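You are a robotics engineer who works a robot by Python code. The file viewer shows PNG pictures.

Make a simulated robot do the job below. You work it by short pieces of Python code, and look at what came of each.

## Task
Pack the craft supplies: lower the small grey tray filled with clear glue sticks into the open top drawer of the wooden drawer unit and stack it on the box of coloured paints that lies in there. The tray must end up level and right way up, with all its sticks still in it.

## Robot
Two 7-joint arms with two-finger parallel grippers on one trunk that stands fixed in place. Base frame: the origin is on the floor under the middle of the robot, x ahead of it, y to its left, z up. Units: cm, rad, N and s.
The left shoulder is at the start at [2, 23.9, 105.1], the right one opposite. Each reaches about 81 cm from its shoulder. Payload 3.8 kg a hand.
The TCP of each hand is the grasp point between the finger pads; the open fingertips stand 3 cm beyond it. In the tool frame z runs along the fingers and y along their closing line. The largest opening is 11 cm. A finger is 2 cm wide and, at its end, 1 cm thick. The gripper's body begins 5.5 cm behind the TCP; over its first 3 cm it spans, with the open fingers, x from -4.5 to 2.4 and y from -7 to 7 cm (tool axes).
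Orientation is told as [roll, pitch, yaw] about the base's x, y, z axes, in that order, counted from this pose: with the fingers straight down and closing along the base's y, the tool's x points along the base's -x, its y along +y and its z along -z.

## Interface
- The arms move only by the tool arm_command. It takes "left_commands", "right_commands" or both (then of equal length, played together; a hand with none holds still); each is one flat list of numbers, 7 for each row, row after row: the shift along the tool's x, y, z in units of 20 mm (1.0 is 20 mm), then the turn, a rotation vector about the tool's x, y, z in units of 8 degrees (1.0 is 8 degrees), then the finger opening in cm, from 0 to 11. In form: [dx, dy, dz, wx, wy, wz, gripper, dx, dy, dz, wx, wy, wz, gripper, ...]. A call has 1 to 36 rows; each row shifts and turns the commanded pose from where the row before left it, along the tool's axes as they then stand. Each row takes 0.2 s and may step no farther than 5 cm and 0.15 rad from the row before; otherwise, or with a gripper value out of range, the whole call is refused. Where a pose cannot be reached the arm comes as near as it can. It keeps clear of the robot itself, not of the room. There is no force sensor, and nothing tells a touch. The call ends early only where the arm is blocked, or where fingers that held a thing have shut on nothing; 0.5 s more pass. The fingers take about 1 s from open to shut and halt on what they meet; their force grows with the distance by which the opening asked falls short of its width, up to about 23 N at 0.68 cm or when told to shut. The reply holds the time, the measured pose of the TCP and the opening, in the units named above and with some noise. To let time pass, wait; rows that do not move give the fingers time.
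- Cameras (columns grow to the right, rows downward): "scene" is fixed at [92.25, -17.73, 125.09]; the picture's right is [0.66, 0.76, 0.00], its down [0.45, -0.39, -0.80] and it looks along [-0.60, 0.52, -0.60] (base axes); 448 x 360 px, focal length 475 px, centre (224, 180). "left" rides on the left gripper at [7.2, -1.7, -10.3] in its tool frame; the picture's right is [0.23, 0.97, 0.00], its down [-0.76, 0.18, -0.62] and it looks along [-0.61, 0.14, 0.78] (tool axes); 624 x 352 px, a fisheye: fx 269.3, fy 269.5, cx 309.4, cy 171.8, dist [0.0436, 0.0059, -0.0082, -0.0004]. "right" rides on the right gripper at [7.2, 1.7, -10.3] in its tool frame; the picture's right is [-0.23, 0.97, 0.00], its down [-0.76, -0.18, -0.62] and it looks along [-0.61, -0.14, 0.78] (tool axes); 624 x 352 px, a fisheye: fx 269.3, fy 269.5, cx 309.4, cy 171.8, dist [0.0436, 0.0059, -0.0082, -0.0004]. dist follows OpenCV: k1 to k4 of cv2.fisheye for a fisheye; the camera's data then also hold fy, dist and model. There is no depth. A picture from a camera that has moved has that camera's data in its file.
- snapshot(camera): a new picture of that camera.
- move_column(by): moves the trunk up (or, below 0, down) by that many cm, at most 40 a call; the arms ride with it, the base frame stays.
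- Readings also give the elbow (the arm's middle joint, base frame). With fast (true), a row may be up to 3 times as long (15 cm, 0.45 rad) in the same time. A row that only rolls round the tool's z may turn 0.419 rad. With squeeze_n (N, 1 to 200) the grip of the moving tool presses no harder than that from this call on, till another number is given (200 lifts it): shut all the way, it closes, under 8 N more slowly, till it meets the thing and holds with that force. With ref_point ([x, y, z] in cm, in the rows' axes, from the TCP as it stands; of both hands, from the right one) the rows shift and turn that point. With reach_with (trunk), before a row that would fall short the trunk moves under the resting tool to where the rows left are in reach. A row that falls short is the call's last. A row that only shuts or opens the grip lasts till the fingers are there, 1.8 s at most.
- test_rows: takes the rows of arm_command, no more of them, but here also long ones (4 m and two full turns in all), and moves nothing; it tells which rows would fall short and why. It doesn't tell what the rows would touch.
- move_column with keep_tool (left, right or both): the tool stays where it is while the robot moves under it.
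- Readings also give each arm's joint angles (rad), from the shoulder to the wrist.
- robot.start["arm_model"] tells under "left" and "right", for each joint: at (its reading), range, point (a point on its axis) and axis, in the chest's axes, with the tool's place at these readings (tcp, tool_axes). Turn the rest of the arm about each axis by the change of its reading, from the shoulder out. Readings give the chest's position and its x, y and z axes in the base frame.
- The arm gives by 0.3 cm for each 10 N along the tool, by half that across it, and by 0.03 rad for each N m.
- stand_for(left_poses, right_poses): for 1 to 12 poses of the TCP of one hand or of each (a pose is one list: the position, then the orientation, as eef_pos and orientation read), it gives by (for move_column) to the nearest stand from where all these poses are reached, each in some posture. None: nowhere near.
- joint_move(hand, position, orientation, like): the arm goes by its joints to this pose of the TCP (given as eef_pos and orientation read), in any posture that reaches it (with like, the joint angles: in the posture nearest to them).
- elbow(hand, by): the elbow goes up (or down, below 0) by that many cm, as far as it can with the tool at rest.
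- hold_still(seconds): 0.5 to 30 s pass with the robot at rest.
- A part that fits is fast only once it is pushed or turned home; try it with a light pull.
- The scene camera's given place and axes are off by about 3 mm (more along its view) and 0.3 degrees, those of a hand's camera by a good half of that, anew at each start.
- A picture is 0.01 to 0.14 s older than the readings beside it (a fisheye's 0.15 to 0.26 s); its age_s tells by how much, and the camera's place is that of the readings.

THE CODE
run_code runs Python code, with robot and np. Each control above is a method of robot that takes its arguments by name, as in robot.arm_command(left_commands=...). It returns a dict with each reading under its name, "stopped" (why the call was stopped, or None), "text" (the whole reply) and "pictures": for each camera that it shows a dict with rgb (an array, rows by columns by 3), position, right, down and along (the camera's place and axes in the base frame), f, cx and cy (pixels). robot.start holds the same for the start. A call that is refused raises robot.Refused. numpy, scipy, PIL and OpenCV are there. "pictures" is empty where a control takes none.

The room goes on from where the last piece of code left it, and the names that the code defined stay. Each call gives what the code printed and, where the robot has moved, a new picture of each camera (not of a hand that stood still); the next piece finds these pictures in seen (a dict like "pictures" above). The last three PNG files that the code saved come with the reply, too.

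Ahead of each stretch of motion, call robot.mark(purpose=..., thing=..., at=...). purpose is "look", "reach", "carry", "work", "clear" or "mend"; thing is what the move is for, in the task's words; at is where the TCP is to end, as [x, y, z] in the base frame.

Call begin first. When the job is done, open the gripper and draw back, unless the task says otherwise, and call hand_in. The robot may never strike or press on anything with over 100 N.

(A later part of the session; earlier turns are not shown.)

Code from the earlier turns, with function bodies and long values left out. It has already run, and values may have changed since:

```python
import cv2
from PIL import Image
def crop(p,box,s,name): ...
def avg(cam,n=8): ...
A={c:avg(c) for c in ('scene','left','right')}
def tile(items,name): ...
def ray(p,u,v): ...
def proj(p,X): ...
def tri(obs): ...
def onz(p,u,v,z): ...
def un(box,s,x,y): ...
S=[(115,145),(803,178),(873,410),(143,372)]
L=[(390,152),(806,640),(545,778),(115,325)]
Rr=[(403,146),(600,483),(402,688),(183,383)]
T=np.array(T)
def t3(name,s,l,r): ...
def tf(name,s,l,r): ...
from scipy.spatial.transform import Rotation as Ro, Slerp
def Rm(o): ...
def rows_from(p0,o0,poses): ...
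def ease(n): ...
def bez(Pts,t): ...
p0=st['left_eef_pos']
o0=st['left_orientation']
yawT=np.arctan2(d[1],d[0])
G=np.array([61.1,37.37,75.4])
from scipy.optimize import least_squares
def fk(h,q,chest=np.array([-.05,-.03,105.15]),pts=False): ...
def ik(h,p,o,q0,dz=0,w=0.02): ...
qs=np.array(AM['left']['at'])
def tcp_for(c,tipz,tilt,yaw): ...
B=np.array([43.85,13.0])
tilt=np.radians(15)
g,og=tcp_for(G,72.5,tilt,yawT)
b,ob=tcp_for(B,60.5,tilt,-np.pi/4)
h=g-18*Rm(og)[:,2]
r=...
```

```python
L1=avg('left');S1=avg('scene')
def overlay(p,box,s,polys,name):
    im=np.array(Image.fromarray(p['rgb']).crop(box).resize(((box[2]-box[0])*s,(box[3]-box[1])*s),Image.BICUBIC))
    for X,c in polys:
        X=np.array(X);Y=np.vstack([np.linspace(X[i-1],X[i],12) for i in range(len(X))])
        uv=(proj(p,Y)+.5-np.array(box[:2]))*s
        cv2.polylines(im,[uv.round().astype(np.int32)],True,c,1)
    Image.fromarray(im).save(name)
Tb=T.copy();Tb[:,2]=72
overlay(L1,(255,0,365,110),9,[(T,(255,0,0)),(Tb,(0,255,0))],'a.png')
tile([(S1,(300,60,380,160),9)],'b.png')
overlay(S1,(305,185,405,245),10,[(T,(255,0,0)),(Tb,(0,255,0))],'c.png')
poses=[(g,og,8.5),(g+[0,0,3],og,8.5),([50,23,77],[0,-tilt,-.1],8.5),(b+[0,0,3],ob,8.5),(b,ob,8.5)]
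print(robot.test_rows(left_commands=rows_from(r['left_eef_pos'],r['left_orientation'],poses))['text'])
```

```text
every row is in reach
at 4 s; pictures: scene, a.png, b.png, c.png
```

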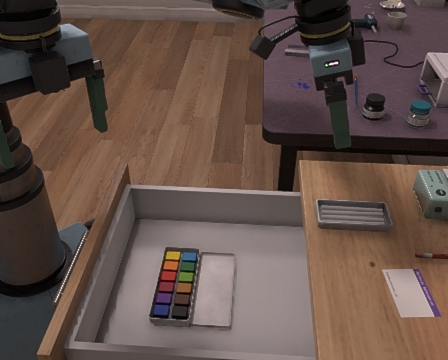

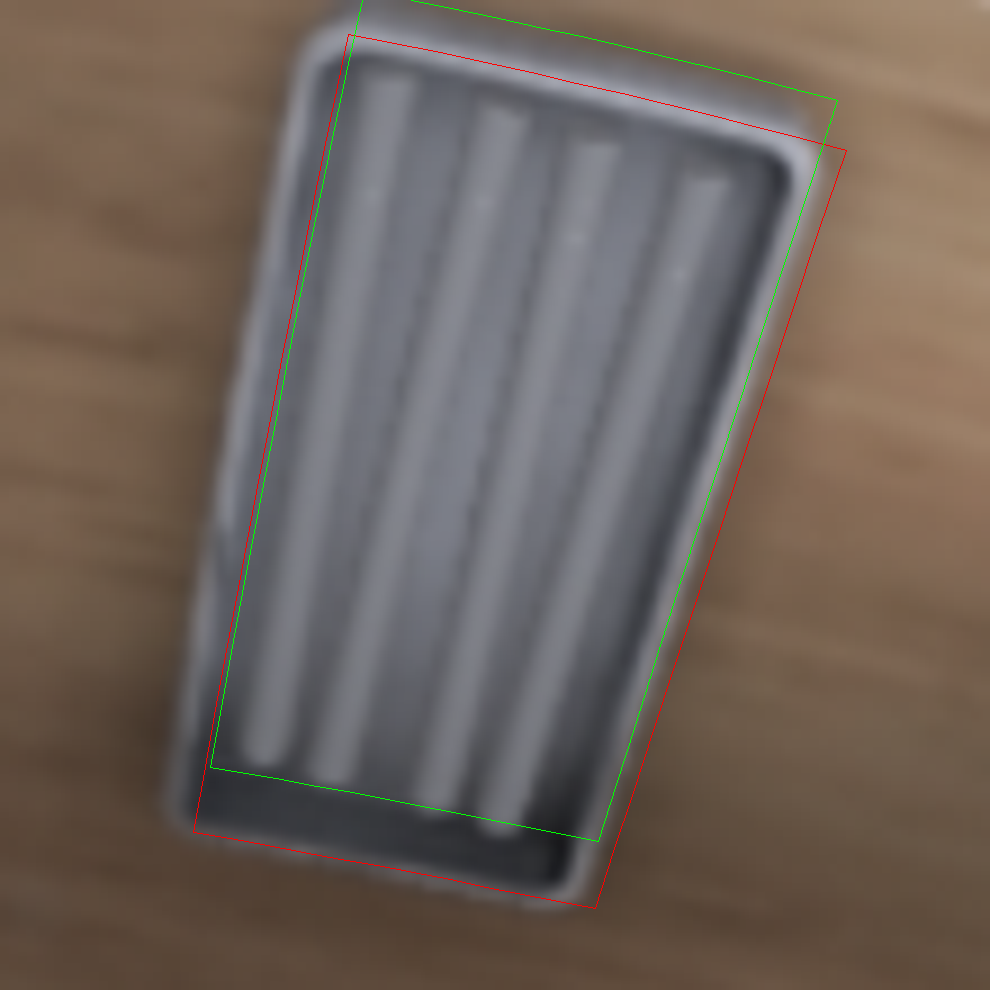

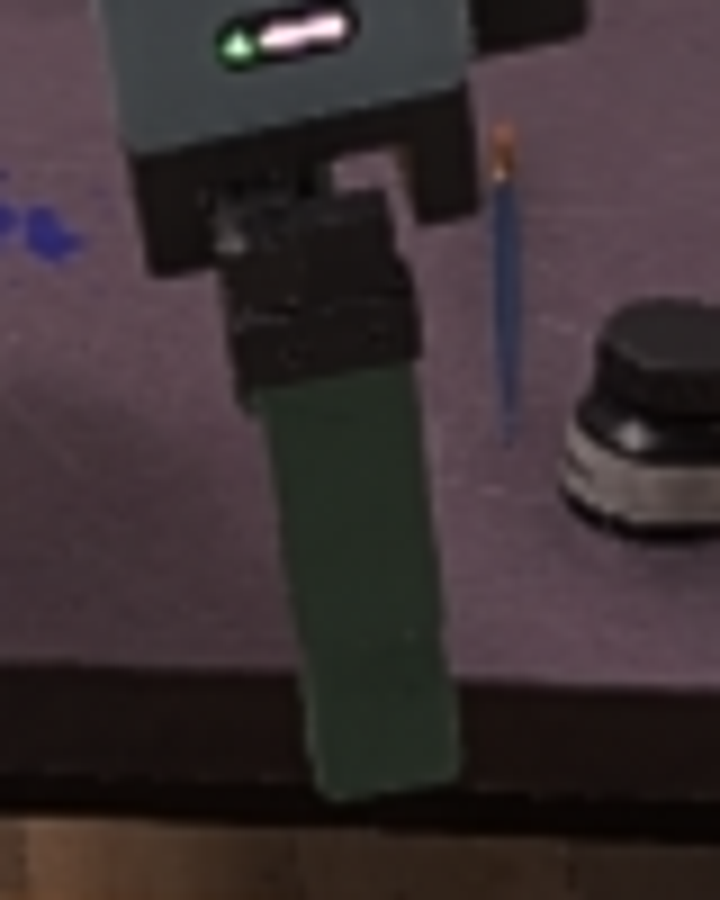

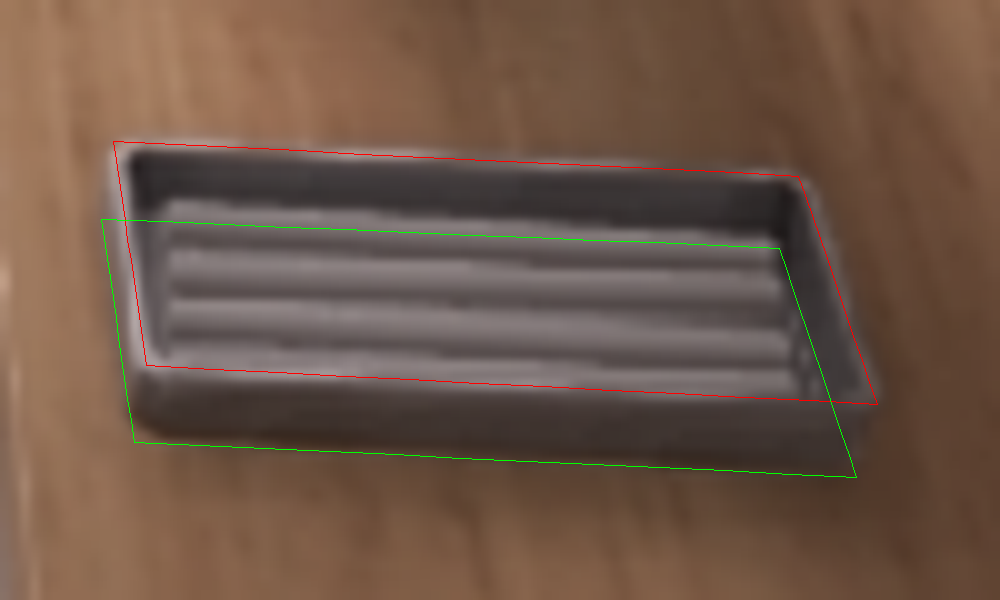

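```python
def tipbox(p,o,w,s):
    R=Rm(o);return [np.array(p)+R@np.array([x,s*y,3]) for x,y in ((1,w/2),(-1,w/2),(-1,w/2+1),(1,w/2+1))]
fb=[(tipbox(r['left_eef_pos'],r['left_orientation'],11,s),(255,255,0)) for s in (-1,1)]
overlay(S1,(305,95,375,160),12,fb,'a.png')
overlay(L1,(140,10,480,190),4,fb,'b.png')
tile([(S1,(360,245,448,325),6),(A['left'],(320,60,360,100),8),(A['right'],(560,15,600,55),8),(S1,(290,150,320,180),8)],'c.png')
```

```text
at 4 s; pictures: a.png, b.png, c.png
```

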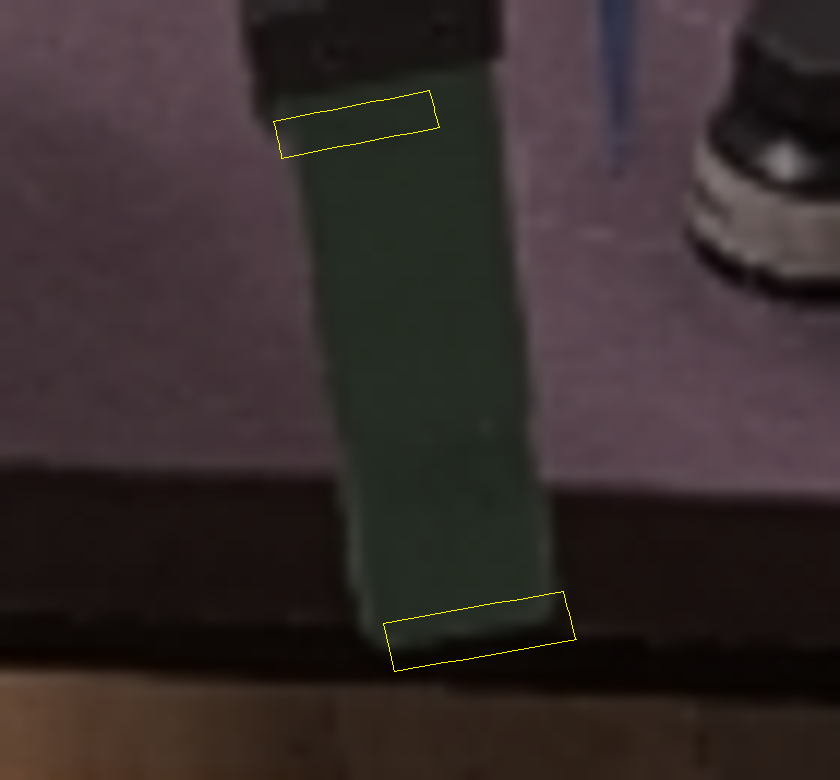

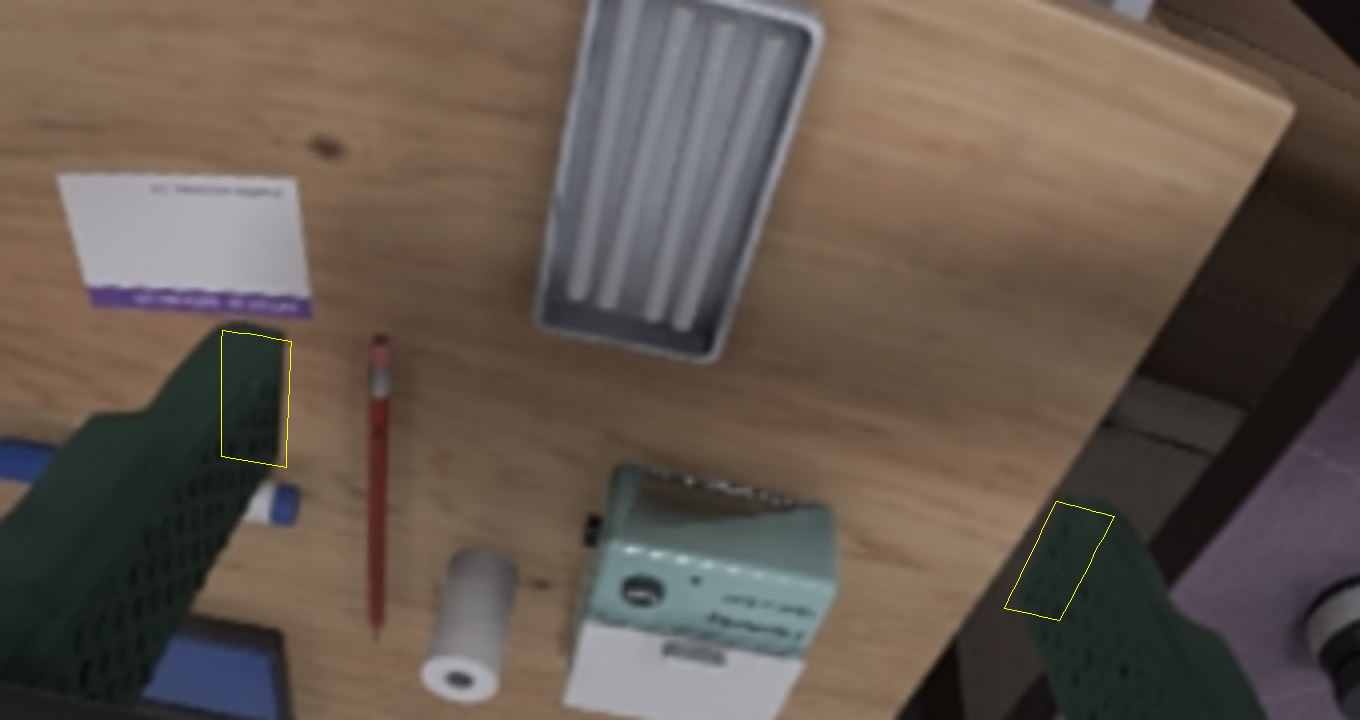

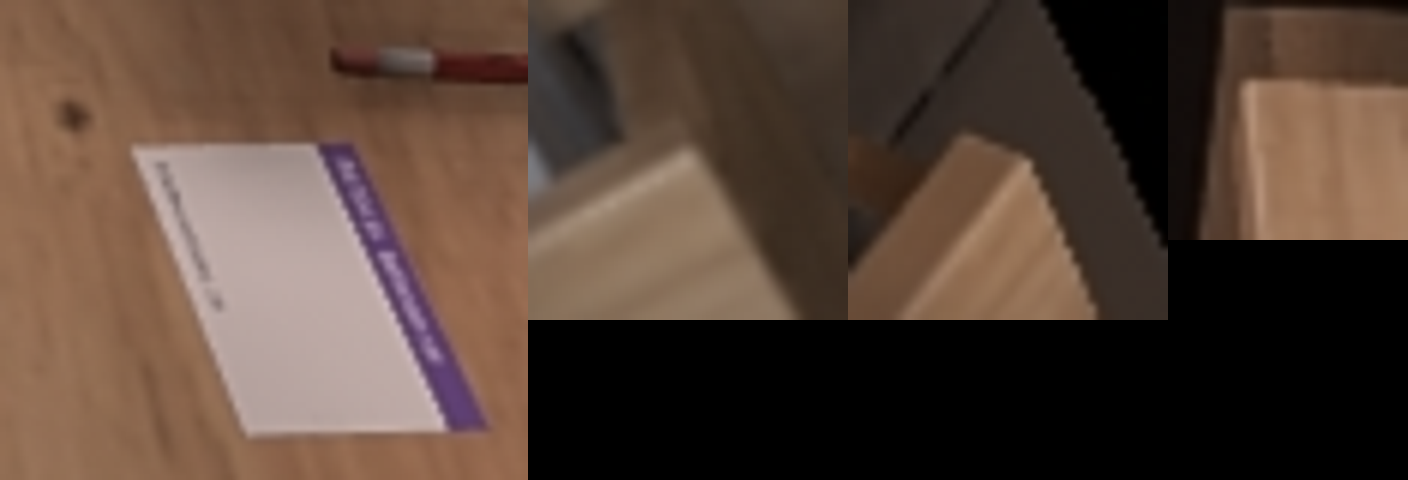

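```python
V={'S':(A['scene'],'scene'),'L0':(A['left'],'left'),'R0':(A['right'],'right'),'L1':(L1,'left')}
OB={}
def add(n,v,uv): OB.setdefault(n,[]).append((v,np.array(uv)))
for i,(s,l,rr,l1) in enumerate(zip(S,L,Rr,[(818,142),(572,908),(165,825),(313,28)])):
    add(f'T{i}','S',un((305,185),10,*s));add(f'T{i}','L0',un((225,125),10,*l));add(f'T{i}','R0',un((505,90),10,*rr));add(f'T{i}','L1',un((255,0),9,*l1))
for n,s,l,rr in [('red',(258,365),(413,168),(415,147)),('crim',(237,465),(333,249),(338,251)),('purple',(214,568),(259,326),(258,353)),('dblue',(192,675),(191,398),(182,457)),
 ('lblue',(447,192),(682,127),(697,42)),('dgreen',(432,280),(592,207),(620,143)),('lgreen',(414,375),(506,285),(541,246)),('ochre',(397,474),(424,360),(462,347)),('brown',(380,576),(350,432),(383,445)),
 ('b1',(82,738),(93,400),(58,482)),('b2',(438,768),(277,608),(318,660)),('b3',(532,125),(793,130),(815,32)),('lid1',(860,175),(1012,405),(1028,245))]:
    add(n,'S',un((140,235),9,*s));add(n,'L0',un((120,0),9,*l));add(n,'R0',un((345,0),9,*rr))
for n,s,l1 in [('knot',(73,115),(326,148)),('c0',(131,146),(296,178)),('c1',(353,143),(313,319)),('c2',(490,430),(93,306)),('c3',(248,437),(57,173))]:
    add(n,'S',un((360,245),6,*s));add(n,'L1',un((140,10),4,*l1))
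add('knot','L0',un((225,125),10,105,718))
add('corner','S',un((290,150),8,1243-1168,81));add('corner','L0',un((320,60),8,690-528,147));add('corner','R0',un((560,15),8,1028-848,158));add('corner','L1',un((140,10),4,1296,107))
add('blot','S',un((0,0),3,1068,222));add('blot','L0',un((0,0),2,1134,166))
Rl=Rm(r['left_orientation']);pl=np.array(r['left_eef_pos'])
KN=[('S',pl+Rl@[0,-6.4,3],un((305,95),12,466,637),1.),('L1',pl+Rl@[0,-5.5,3],un((140,10),4,281,398),1.5),('L1',pl+Rl@[0,5.5,3],un((140,10),4,1030,552),1.5)]
def corr(p,e):
    M=np.c_[p['right'],p['down'],p['along']];q=dict(p);q['position']=p['position']+M@e[:3]
    M=M@Ro.from_rotvec(e[3:]).as_matrix();q['right'],q['down'],q['along']=M.T;return q
def BA():
    names=list(OB);X0=np.array([tri([(V[v][0],*uv) for v,uv in OB[n]])[0] for n in names])
    sig=np.r_[.3,.3,.5,[.005]*3,[.17]*3,[.003]*3,[.17]*3,[.003]*3]
    def f(x):
        E=dict(zip(('scene','left','right'),(x[:18]*sig).reshape(3,6)));C={k:corr(p,E[c]) for k,(p,c) in V.items()}
        X=x[18:].reshape(-1,3);res=[x[:18]]
        for n,Xi in zip(names,X):
            for v,uv in OB[n]: res.append((proj(C[v],Xi)[0]-uv)/.5)
        for v,Xi,uv,s in KN: res.append((proj(C[v],Xi)[0]-uv)/s)
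        z=np.array([X[names.index(n),2] for n in ('knot','c0','c1','c2','c3','corner')]);res.append((z-z.mean())/.05)
        return np.concatenate(res)
    o=least_squares(f,np.r_[np.zeros(18),X0.ravel()],loss='soft_l1')
    return dict(zip(('scene','left','right'),(o.x[:18]*sig).reshape(3,6))),dict(zip(names,o.x[18:].reshape(-1,3))),o
E,X,o=BA();print(o.x[:18],np.std(o.fun))
for n in X:print(n,X[n])
T2=np.array([X[f'T{i}'] for i in range(4)]);print(T2.mean(0),[np.linalg.norm(T2[i]-T2[i-1]).round(2) for i in range(4)])
d=(T2[1]-T2[0]+T2[2]-T2[3]);print(np.degrees(np.arctan2(d[1],d[0])))
print((X['red']+X['crim']+X['lgreen']+X['ochre'])/4,(X['b1']+X['b3'])/2)
```

```text
[-0.32  0.98 -0.16 -0.06  0.85 -0.4   0.59  0.56  0.26 -0.73 -0.37  0.16
 -0.45  0.29  0.91 -0.37 -0.88  0.24] 0.46369427785087636
T0 [55.35 35.32 73.47]
T1 [63.56 43.59 73.38]
T2 [67.71 39.54 73.39]
T3 [59.46 31.31 73.42]
red [42.15 12.82 59.55]
crim [43.95 11.04 59.54]
purple [45.7   9.25 59.51]
dblue [47.45  7.5  59.48]
lblue [40.82 18.61 59.49]
dgreen [42.6  16.84 59.54]
lgreen [44.39 15.04 59.54]
ochre [46.16 13.24 59.54]
brown [47.89 11.49 59.5 ]
b1 [47.49  5.05 59.73]
b2 [52.08  9.64 59.52]
b3 [40.69 20.98 59.74]
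lid1 [45.65 25.83 58.87]
knot [69.82 31.39 71.93]
c0 [71.38 31.58 71.94]
c1 [74.91 35.85 71.93]
c2 [81.55 30.46 71.93]
c3 [78.08 26.2  71.92]
corner [44.03 43.91 71.9 ]
blot [31.01 79.06 75.18]
[61.52 37.44 73.42] [np.float64(5.74), np.float64(11.66), np.float64(5.8), np.float64(11.65)]
45.055270648117315
[44.16 13.04 59.55] [44.09 13.02 59.74]
at 4 s; pictures: none, as the robot has not moved
```

```python
G=np.array([61.45,37.40]);yawT=np.radians(45.05)
g,og=tcp_for(G,72.42,tilt,yawT)
pa=np.array(r['left_eef_pos']);oa=np.array(r['left_orientation'])
poses=[(pa+(g-pa)*s,oa+(np.array(og)-oa)*s,max(8.0,11-4.5*s)) for s in ease(11)]
robot.mark(purpose='reach',thing='small grey tray of glue sticks',at=[float(x) for x in g])
r=robot.arm_command(left_commands=rows_from(pa,oa,poses));print(g,r['text'])
L2=avg('left');S2=avg('scene')
Tb=T2.copy();Tb[:,2]=71.92
fb=[(tipbox(r['left_eef_pos'],r['left_orientation'],r['left_grip_width'],s),(255,255,0)) for s in (-1,1)]
overlay(corr(S2,E['scene']),(305,170,405,250),10,fb+[(T2,(255,0,0))],'a.png')
overlay(corr(L2,E['left']),(150,0,470,230),4,fb+[(T2,(255,0,0))],'b.png')
tile([(avg('right'),(495,70,595,170),8)],'c.png')
```

```text
[61.01 36.96 75.32] clock: 6.5
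left_eef_pos: [61.02, 37.03, 75.38]
left_orientation: [0.002, -0.266, 0.787]
left_grip_width: 7.98
left_joint angles: [1.152, 0.59, -1.082, 0.974, 0.913, -1.449, 1.101]
left_elbow: [28.55, 39.45, 94.76]
right_eef_pos: [42.16, -1.03, 96.12]
right_orientation: [0.0, 0.0, 0.002]
right_grip_width: 11.0
right_joint angles: [1.583, 0.227, -1.281, 1.609, -1.548, 1.862, -1.754]
right_elbow: [34.06, -28.43, 106.4]
left joints allow a turn about the tool's z of: [4.189, -2.618]
trunk travel left (down, up): [-14.8, 42.2]
chest position: [0.04, -0.02, 105.14]
chest axes: [[1.0, 0.0, -0.0001], [0.0, 1.0, 0.0001], [0.0001, -0.0001, 1.0]]
at 7 s; pictures: scene, left, a.png, b.png, c.png
```

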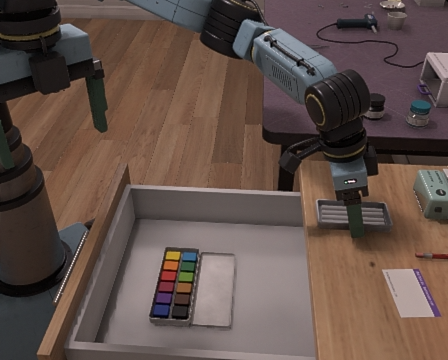

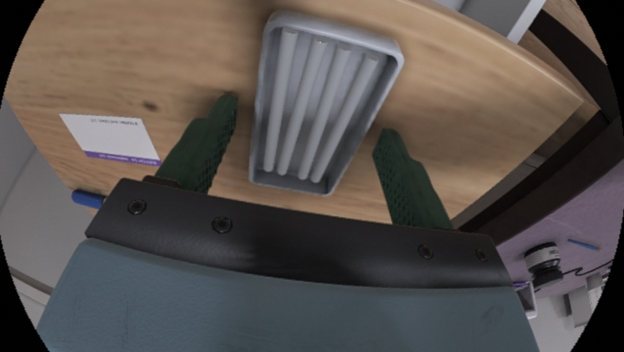

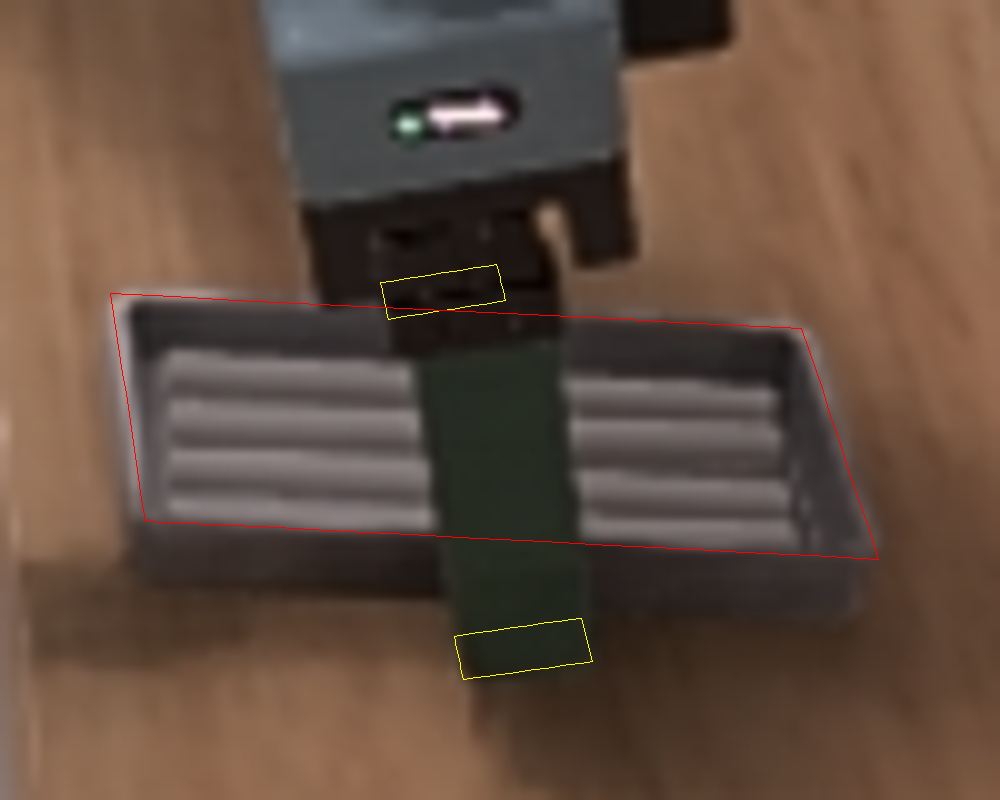

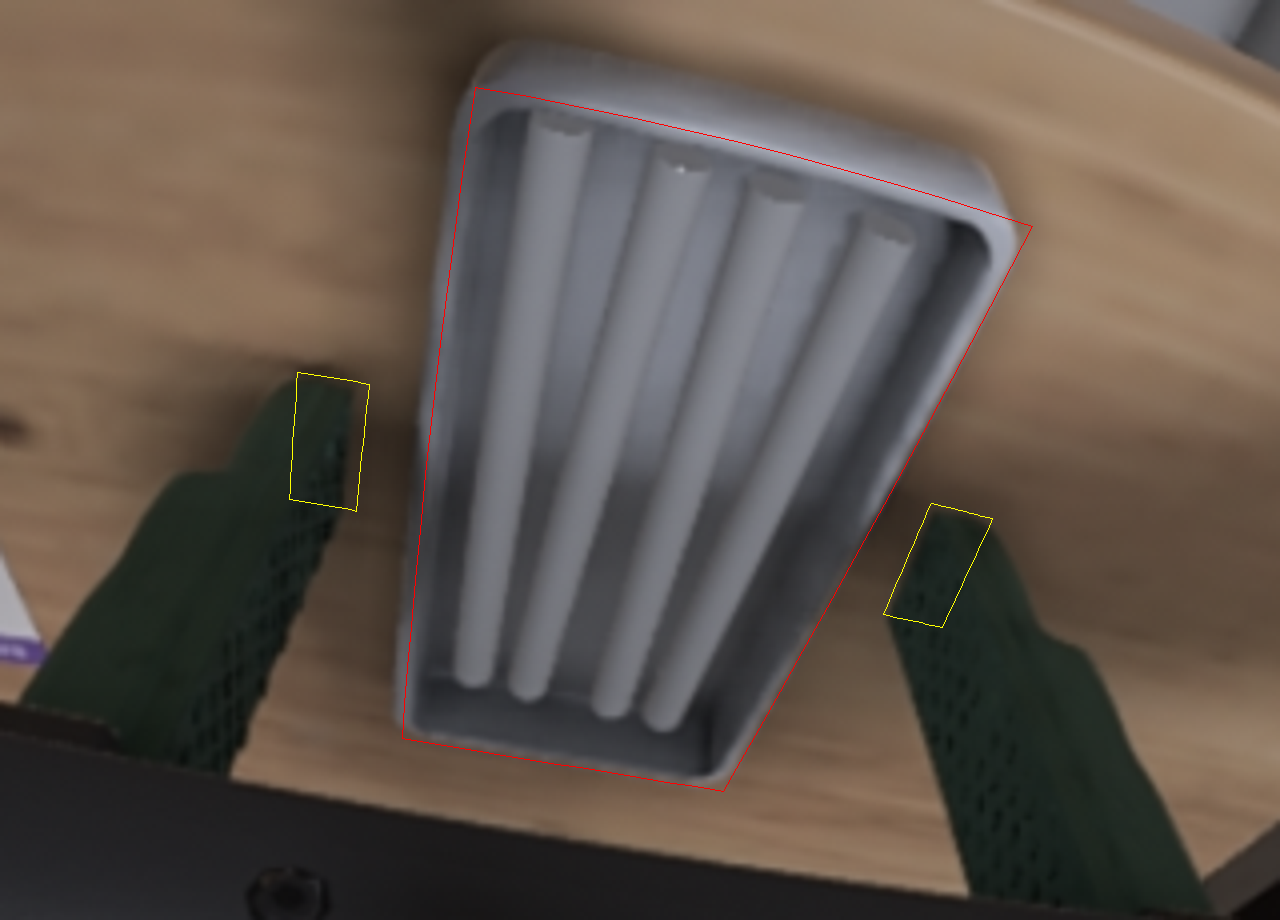

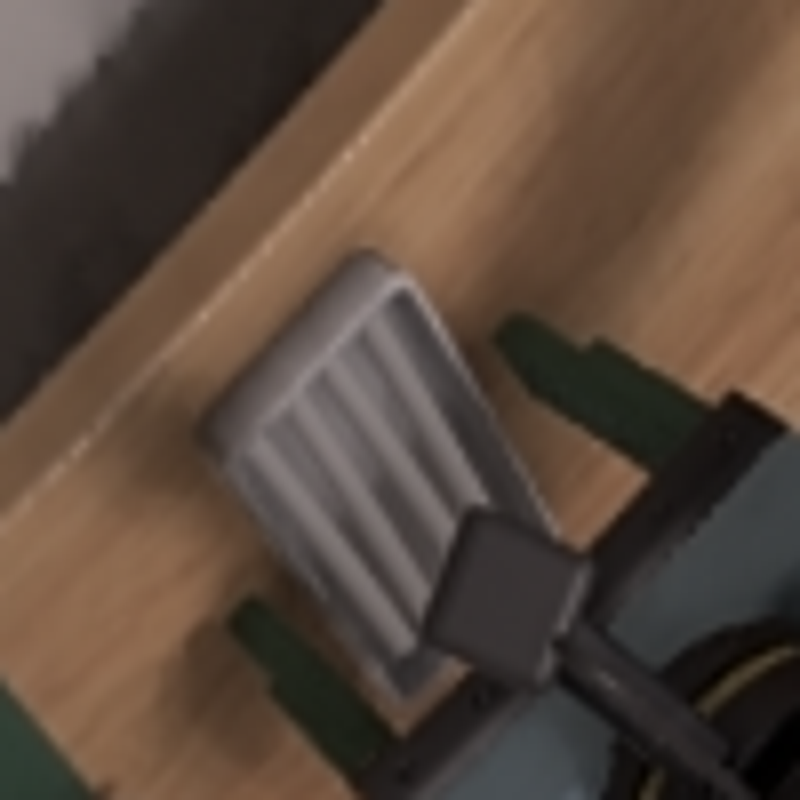

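```python
r=robot.arm_command(left_commands=[0,0,0,0,0,0,0],squeeze_n=15);print(r['text'])
L3=avg('left');rg_=r
overlay(corr(L3,E['left']),(150,0,470,230),4,[(T2,(255,0,0))],'b.png')
```

```text
clock: 7.7
left_eef_pos: [61.0, 37.04, 75.4]
left_orientation: [0.002, -0.266, 0.787]
left_grip_width: 5.96
left_joint angles: [1.152, 0.592, -1.082, 0.977, 0.913, -1.449, 1.103]
left_elbow: [28.3, 39.64, 95.03]
right_eef_pos: [42.15, -1.02, 96.12]
right_orientation: [0.0, 0.0, 0.002]
right_grip_width: 11.0
right_joint angles: [1.583, 0.227, -1.281, 1.609, -1.548, 1.862, -1.756]
right_elbow: [34.06, -28.43, 106.4]
left joints allow a turn about the tool's z of: [4.189, -2.618]
trunk travel left (down, up): [-14.8, 42.2]
chest position: [0.03, -0.01, 105.14]
chest axes: [[1.0, 0.0, 0.0], [0.0, 1.0, 0.0], [0.0, 0.0, 1.0]]
at 8 s; pictures: scene, left, b.png
```

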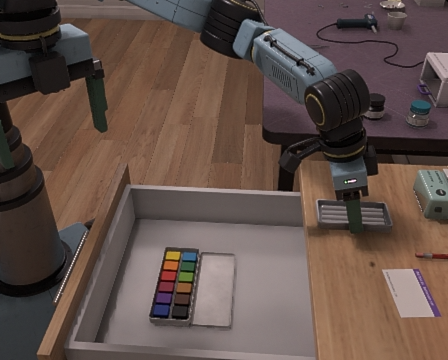

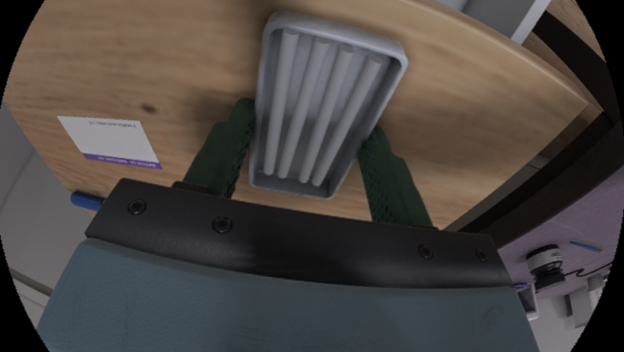

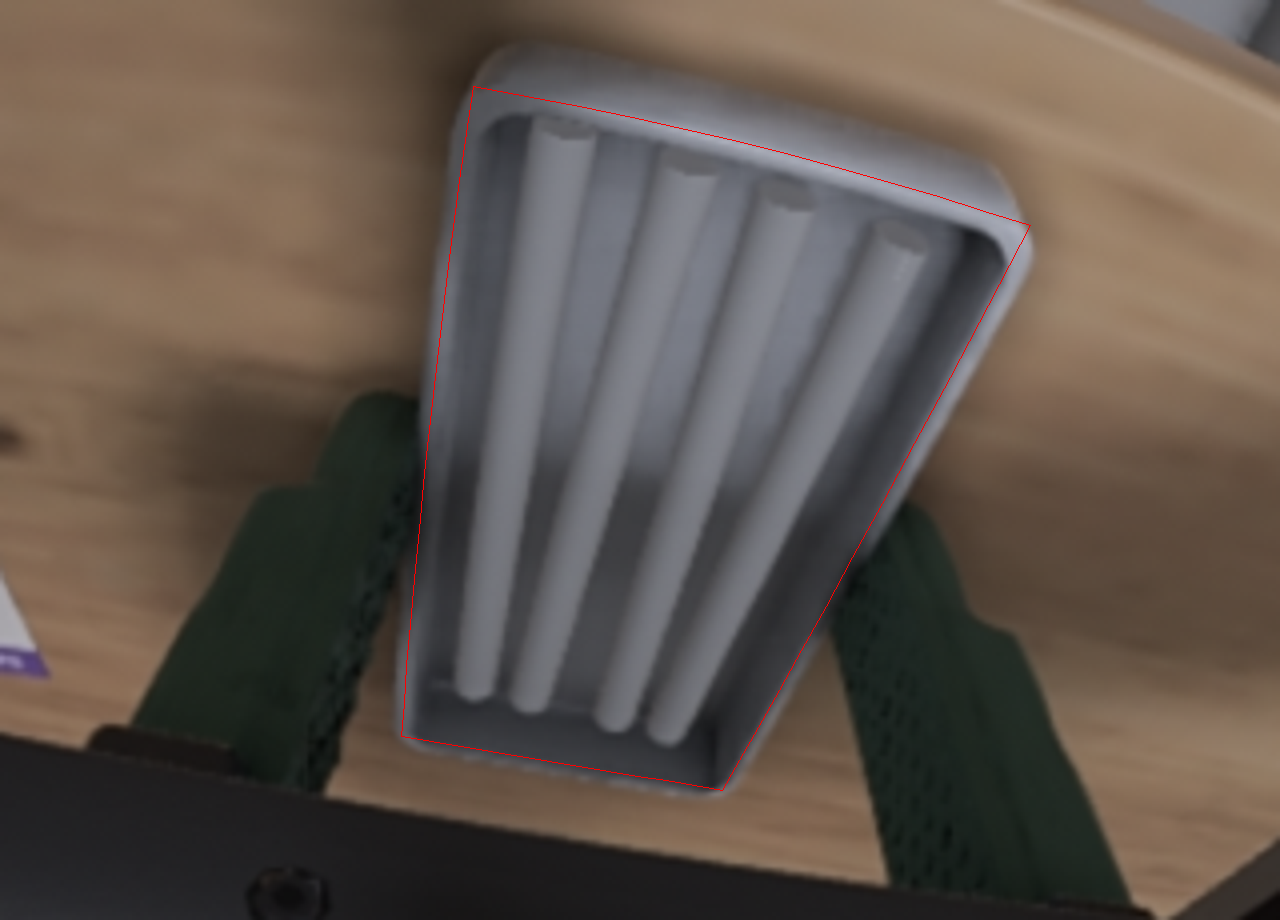

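```python
B=np.array([44.0,13.02]);yawB=np.radians(-45)
pa=np.array(r['left_eef_pos']);oa=np.array(r['left_orientation'])
hold_h=pa[2]-71.95   # TCP over the tray's bottom
b=np.array([B[0]-.65*np.cos(yawB),B[1]-.65*np.sin(yawB),59.9+hold_h]);ob=np.array([oa[0],oa[1],yawB])
hv=b+[0,0,3]
n=22;poses=[]
for i,s in enumerate(ease(n)):
    u=np.clip(((i+1)/n-.08)/.88,0,1);u=u*u*(3-2*u)
    s=.6*s+.4*(i+1)/n
    poses.append((bez([pa,pa+[0,0,9],[b[0],b[1],81],hv],s),oa+(ob-oa)*u,0))
poses.append(poses[-1])
rows=rows_from(pa,oa,poses);Rw=np.array(rows).reshape(-1,7)
print(np.linalg.norm(Rw[:,:3],axis=1)*2,np.linalg.norm(Rw[:,3:6],axis=1).max()*np.radians(8))
tt=robot.test_rows(left_commands=rows)['text'];print(tt)
if 'every row' in tt:
    robot.mark(purpose='carry',thing='small grey tray of glue sticks',at=[float(x) for x in b])
    r=robot.arm_command(left_commands=rows);print(hv,r['text'])
    L4=avg('left');S4=avg('scene');R4=avg('right')
    tile([(L4,(150,0,470,230),4)],'a.png');tile([(S4,(120,215,260,345),8)],'b.png');tile([(R4,(335,0,475,100),8)],'c.png')
```

```text
[0.57 0.72 0.85 1.01 1.22 1.48 1.76 2.04 2.29 2.49 2.62 2.67 2.64 2.55
 2.4  2.21 2.01 1.81 1.62 1.42 1.2  0.94 0.  ] 0.12171534261617942
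every row is in reach
[43.54 13.48 66.35] clock: 12.5
left_eef_pos: [43.87, 13.4, 66.16]
left_orientation: [0.0, -0.27, -0.787]
left_grip_width: 5.96
left_joint angles: [0.892, 0.661, -1.328, 1.761, 0.944, -1.22, 0.288]
left_elbow: [23.5, 41.39, 88.54]
right_eef_pos: [42.15, -1.03, 96.12]
right_orientation: [0.0, 0.0, 0.002]
right_grip_width: 11.0
right_joint angles: [1.583, 0.227, -1.281, 1.609, -1.548, 1.862, -1.754]
right_elbow: [34.06, -28.43, 106.4]
left joints allow a turn about the tool's z of: [3.84, -3.84]
trunk travel left (down, up): [-14.8, 42.2]
chest position: [0.03, -0.01, 105.15]
chest axes: [[1.0, 0.0, 0.0], [0.0, 1.0, 0.0], [0.0, 0.0, 1.0]]
at 13 s; pictures: scene, left, a.png, b.png, c.png
```

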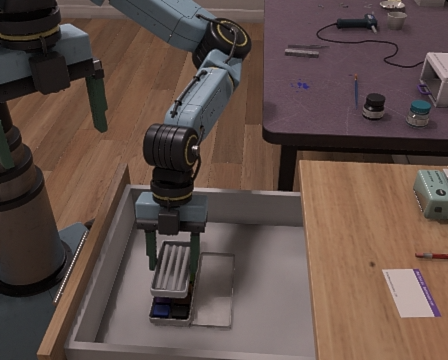

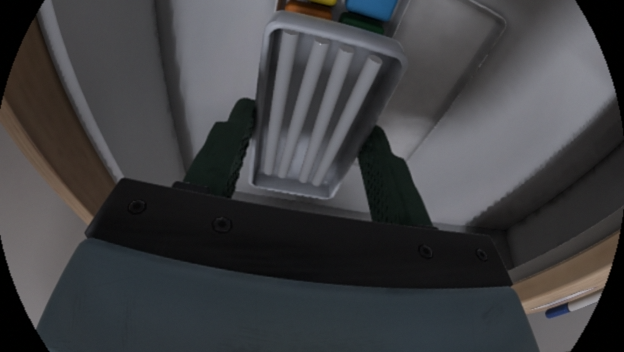

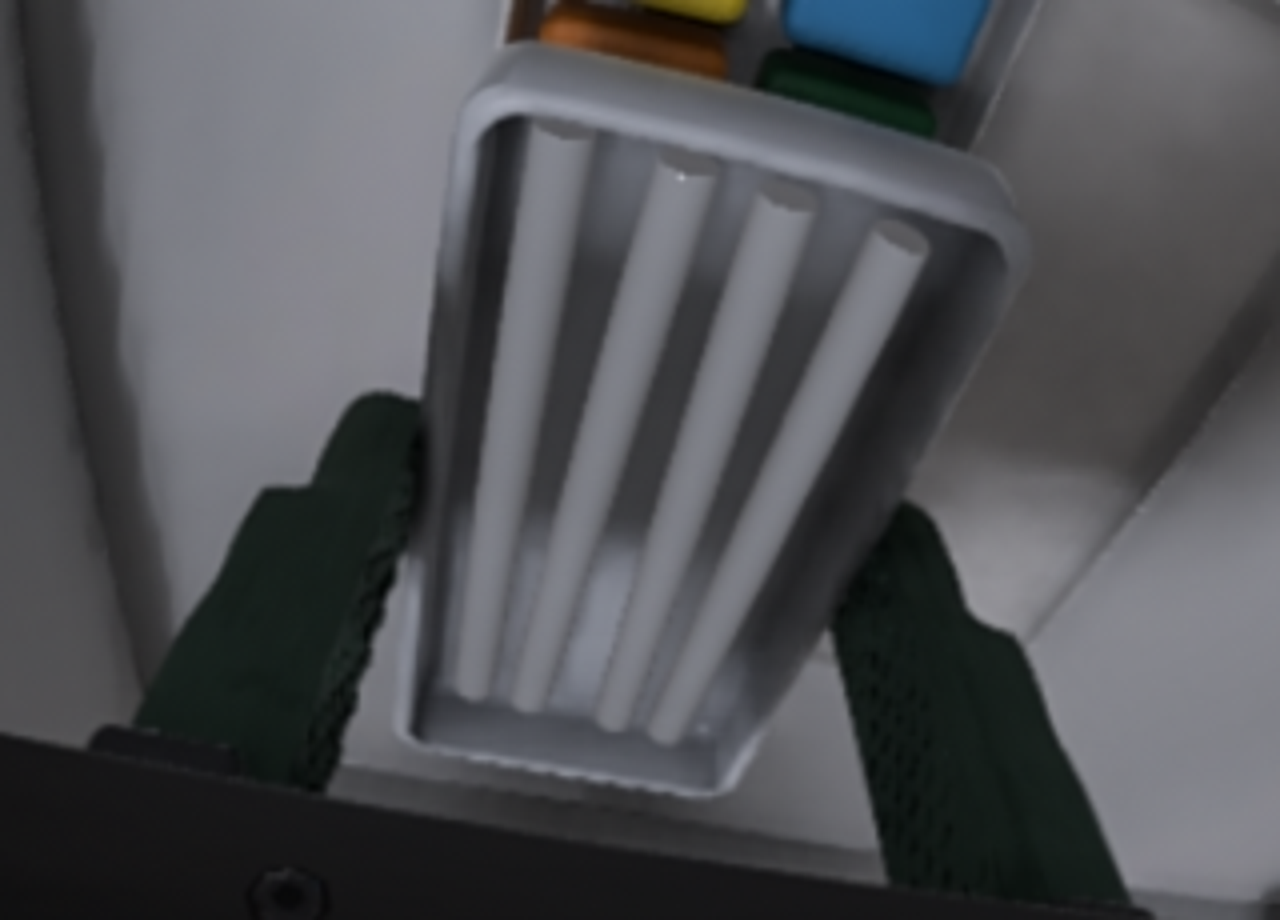

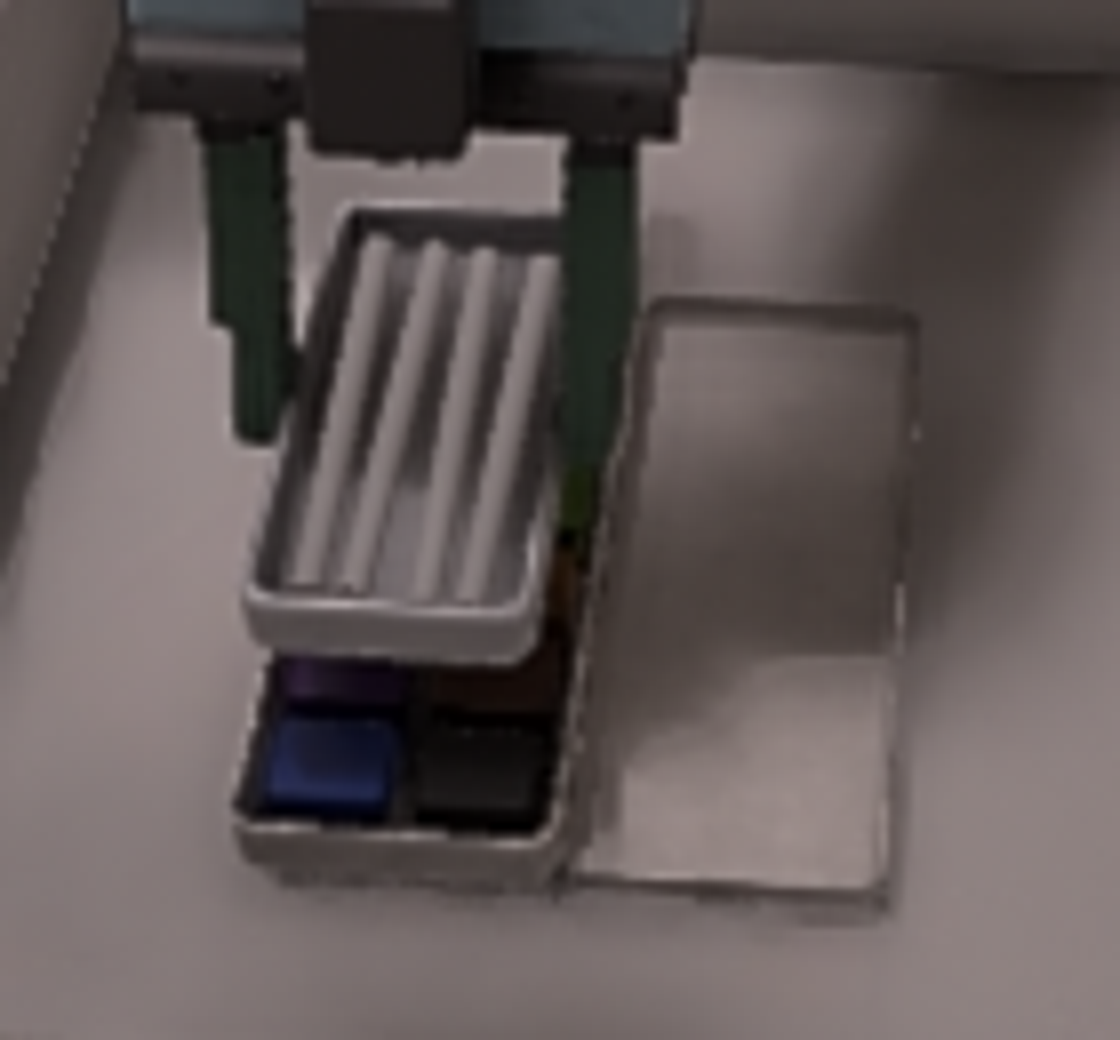

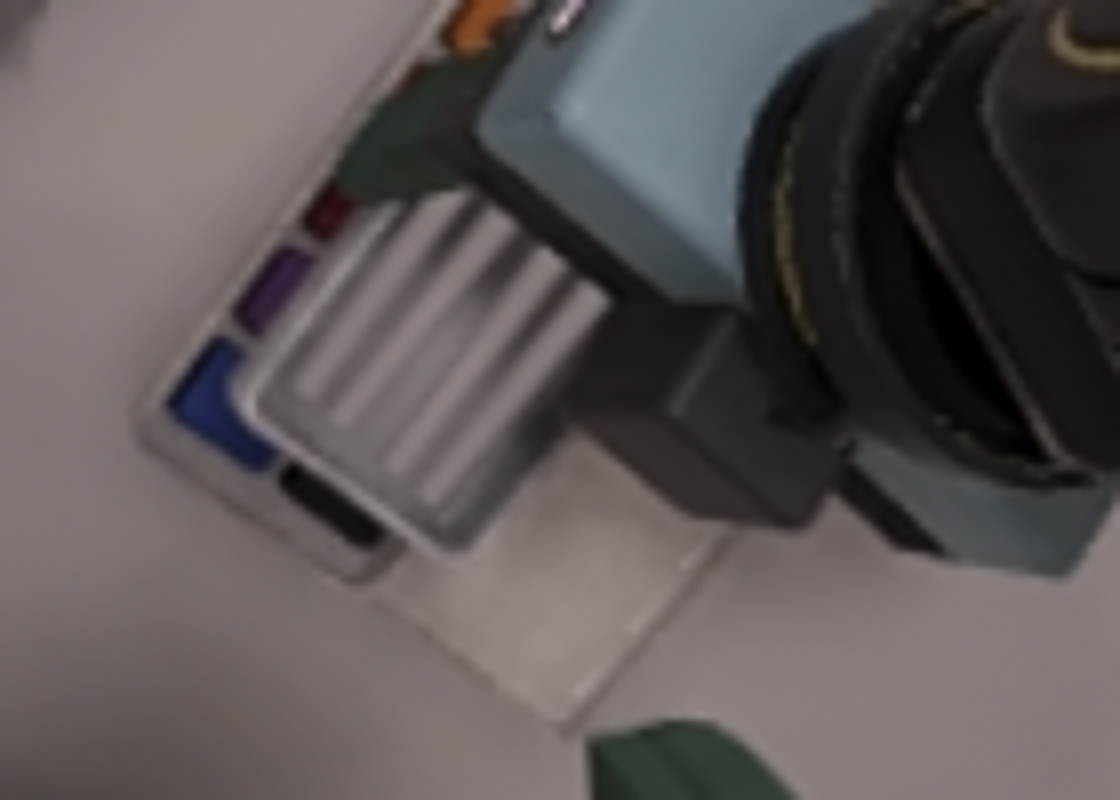

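```python
sA=np.array([1,1,0])/2**.5;tA=np.array([-1,1,0])/2**.5
def stz(X): X=np.array(X);return np.array([X@sA,X@tA,X[...,2]]).T
# refit with the still picture at the grasp in place of the one taken while settling
for n in list(OB):
    OB[n]=[o for o in OB[n] if o[0]!='L1']
V['L3']=(L3,'left');V['L4']=(L4,'left')
def bright(p,k):
    q=dict(p);q['rgb']=np.clip(255*(p['rgb']/255*k)**.8,0,255).astype(np.uint8);return q
tile([(L3,(45,90,175,180),8),(L3,(565,85,605,125),8)],'a.png')
tile([(bright(L4,1.4),(260,0,520,90),6)],'b.png')
tile([(bright(S4,1.4),(140,230,240,335),10)],'c.png')
print(stz(r['left_eef_pos']))
```

```text
[ 40.5  -21.55  66.16]
at 13 s; pictures: a.png, b.png, c.png
```

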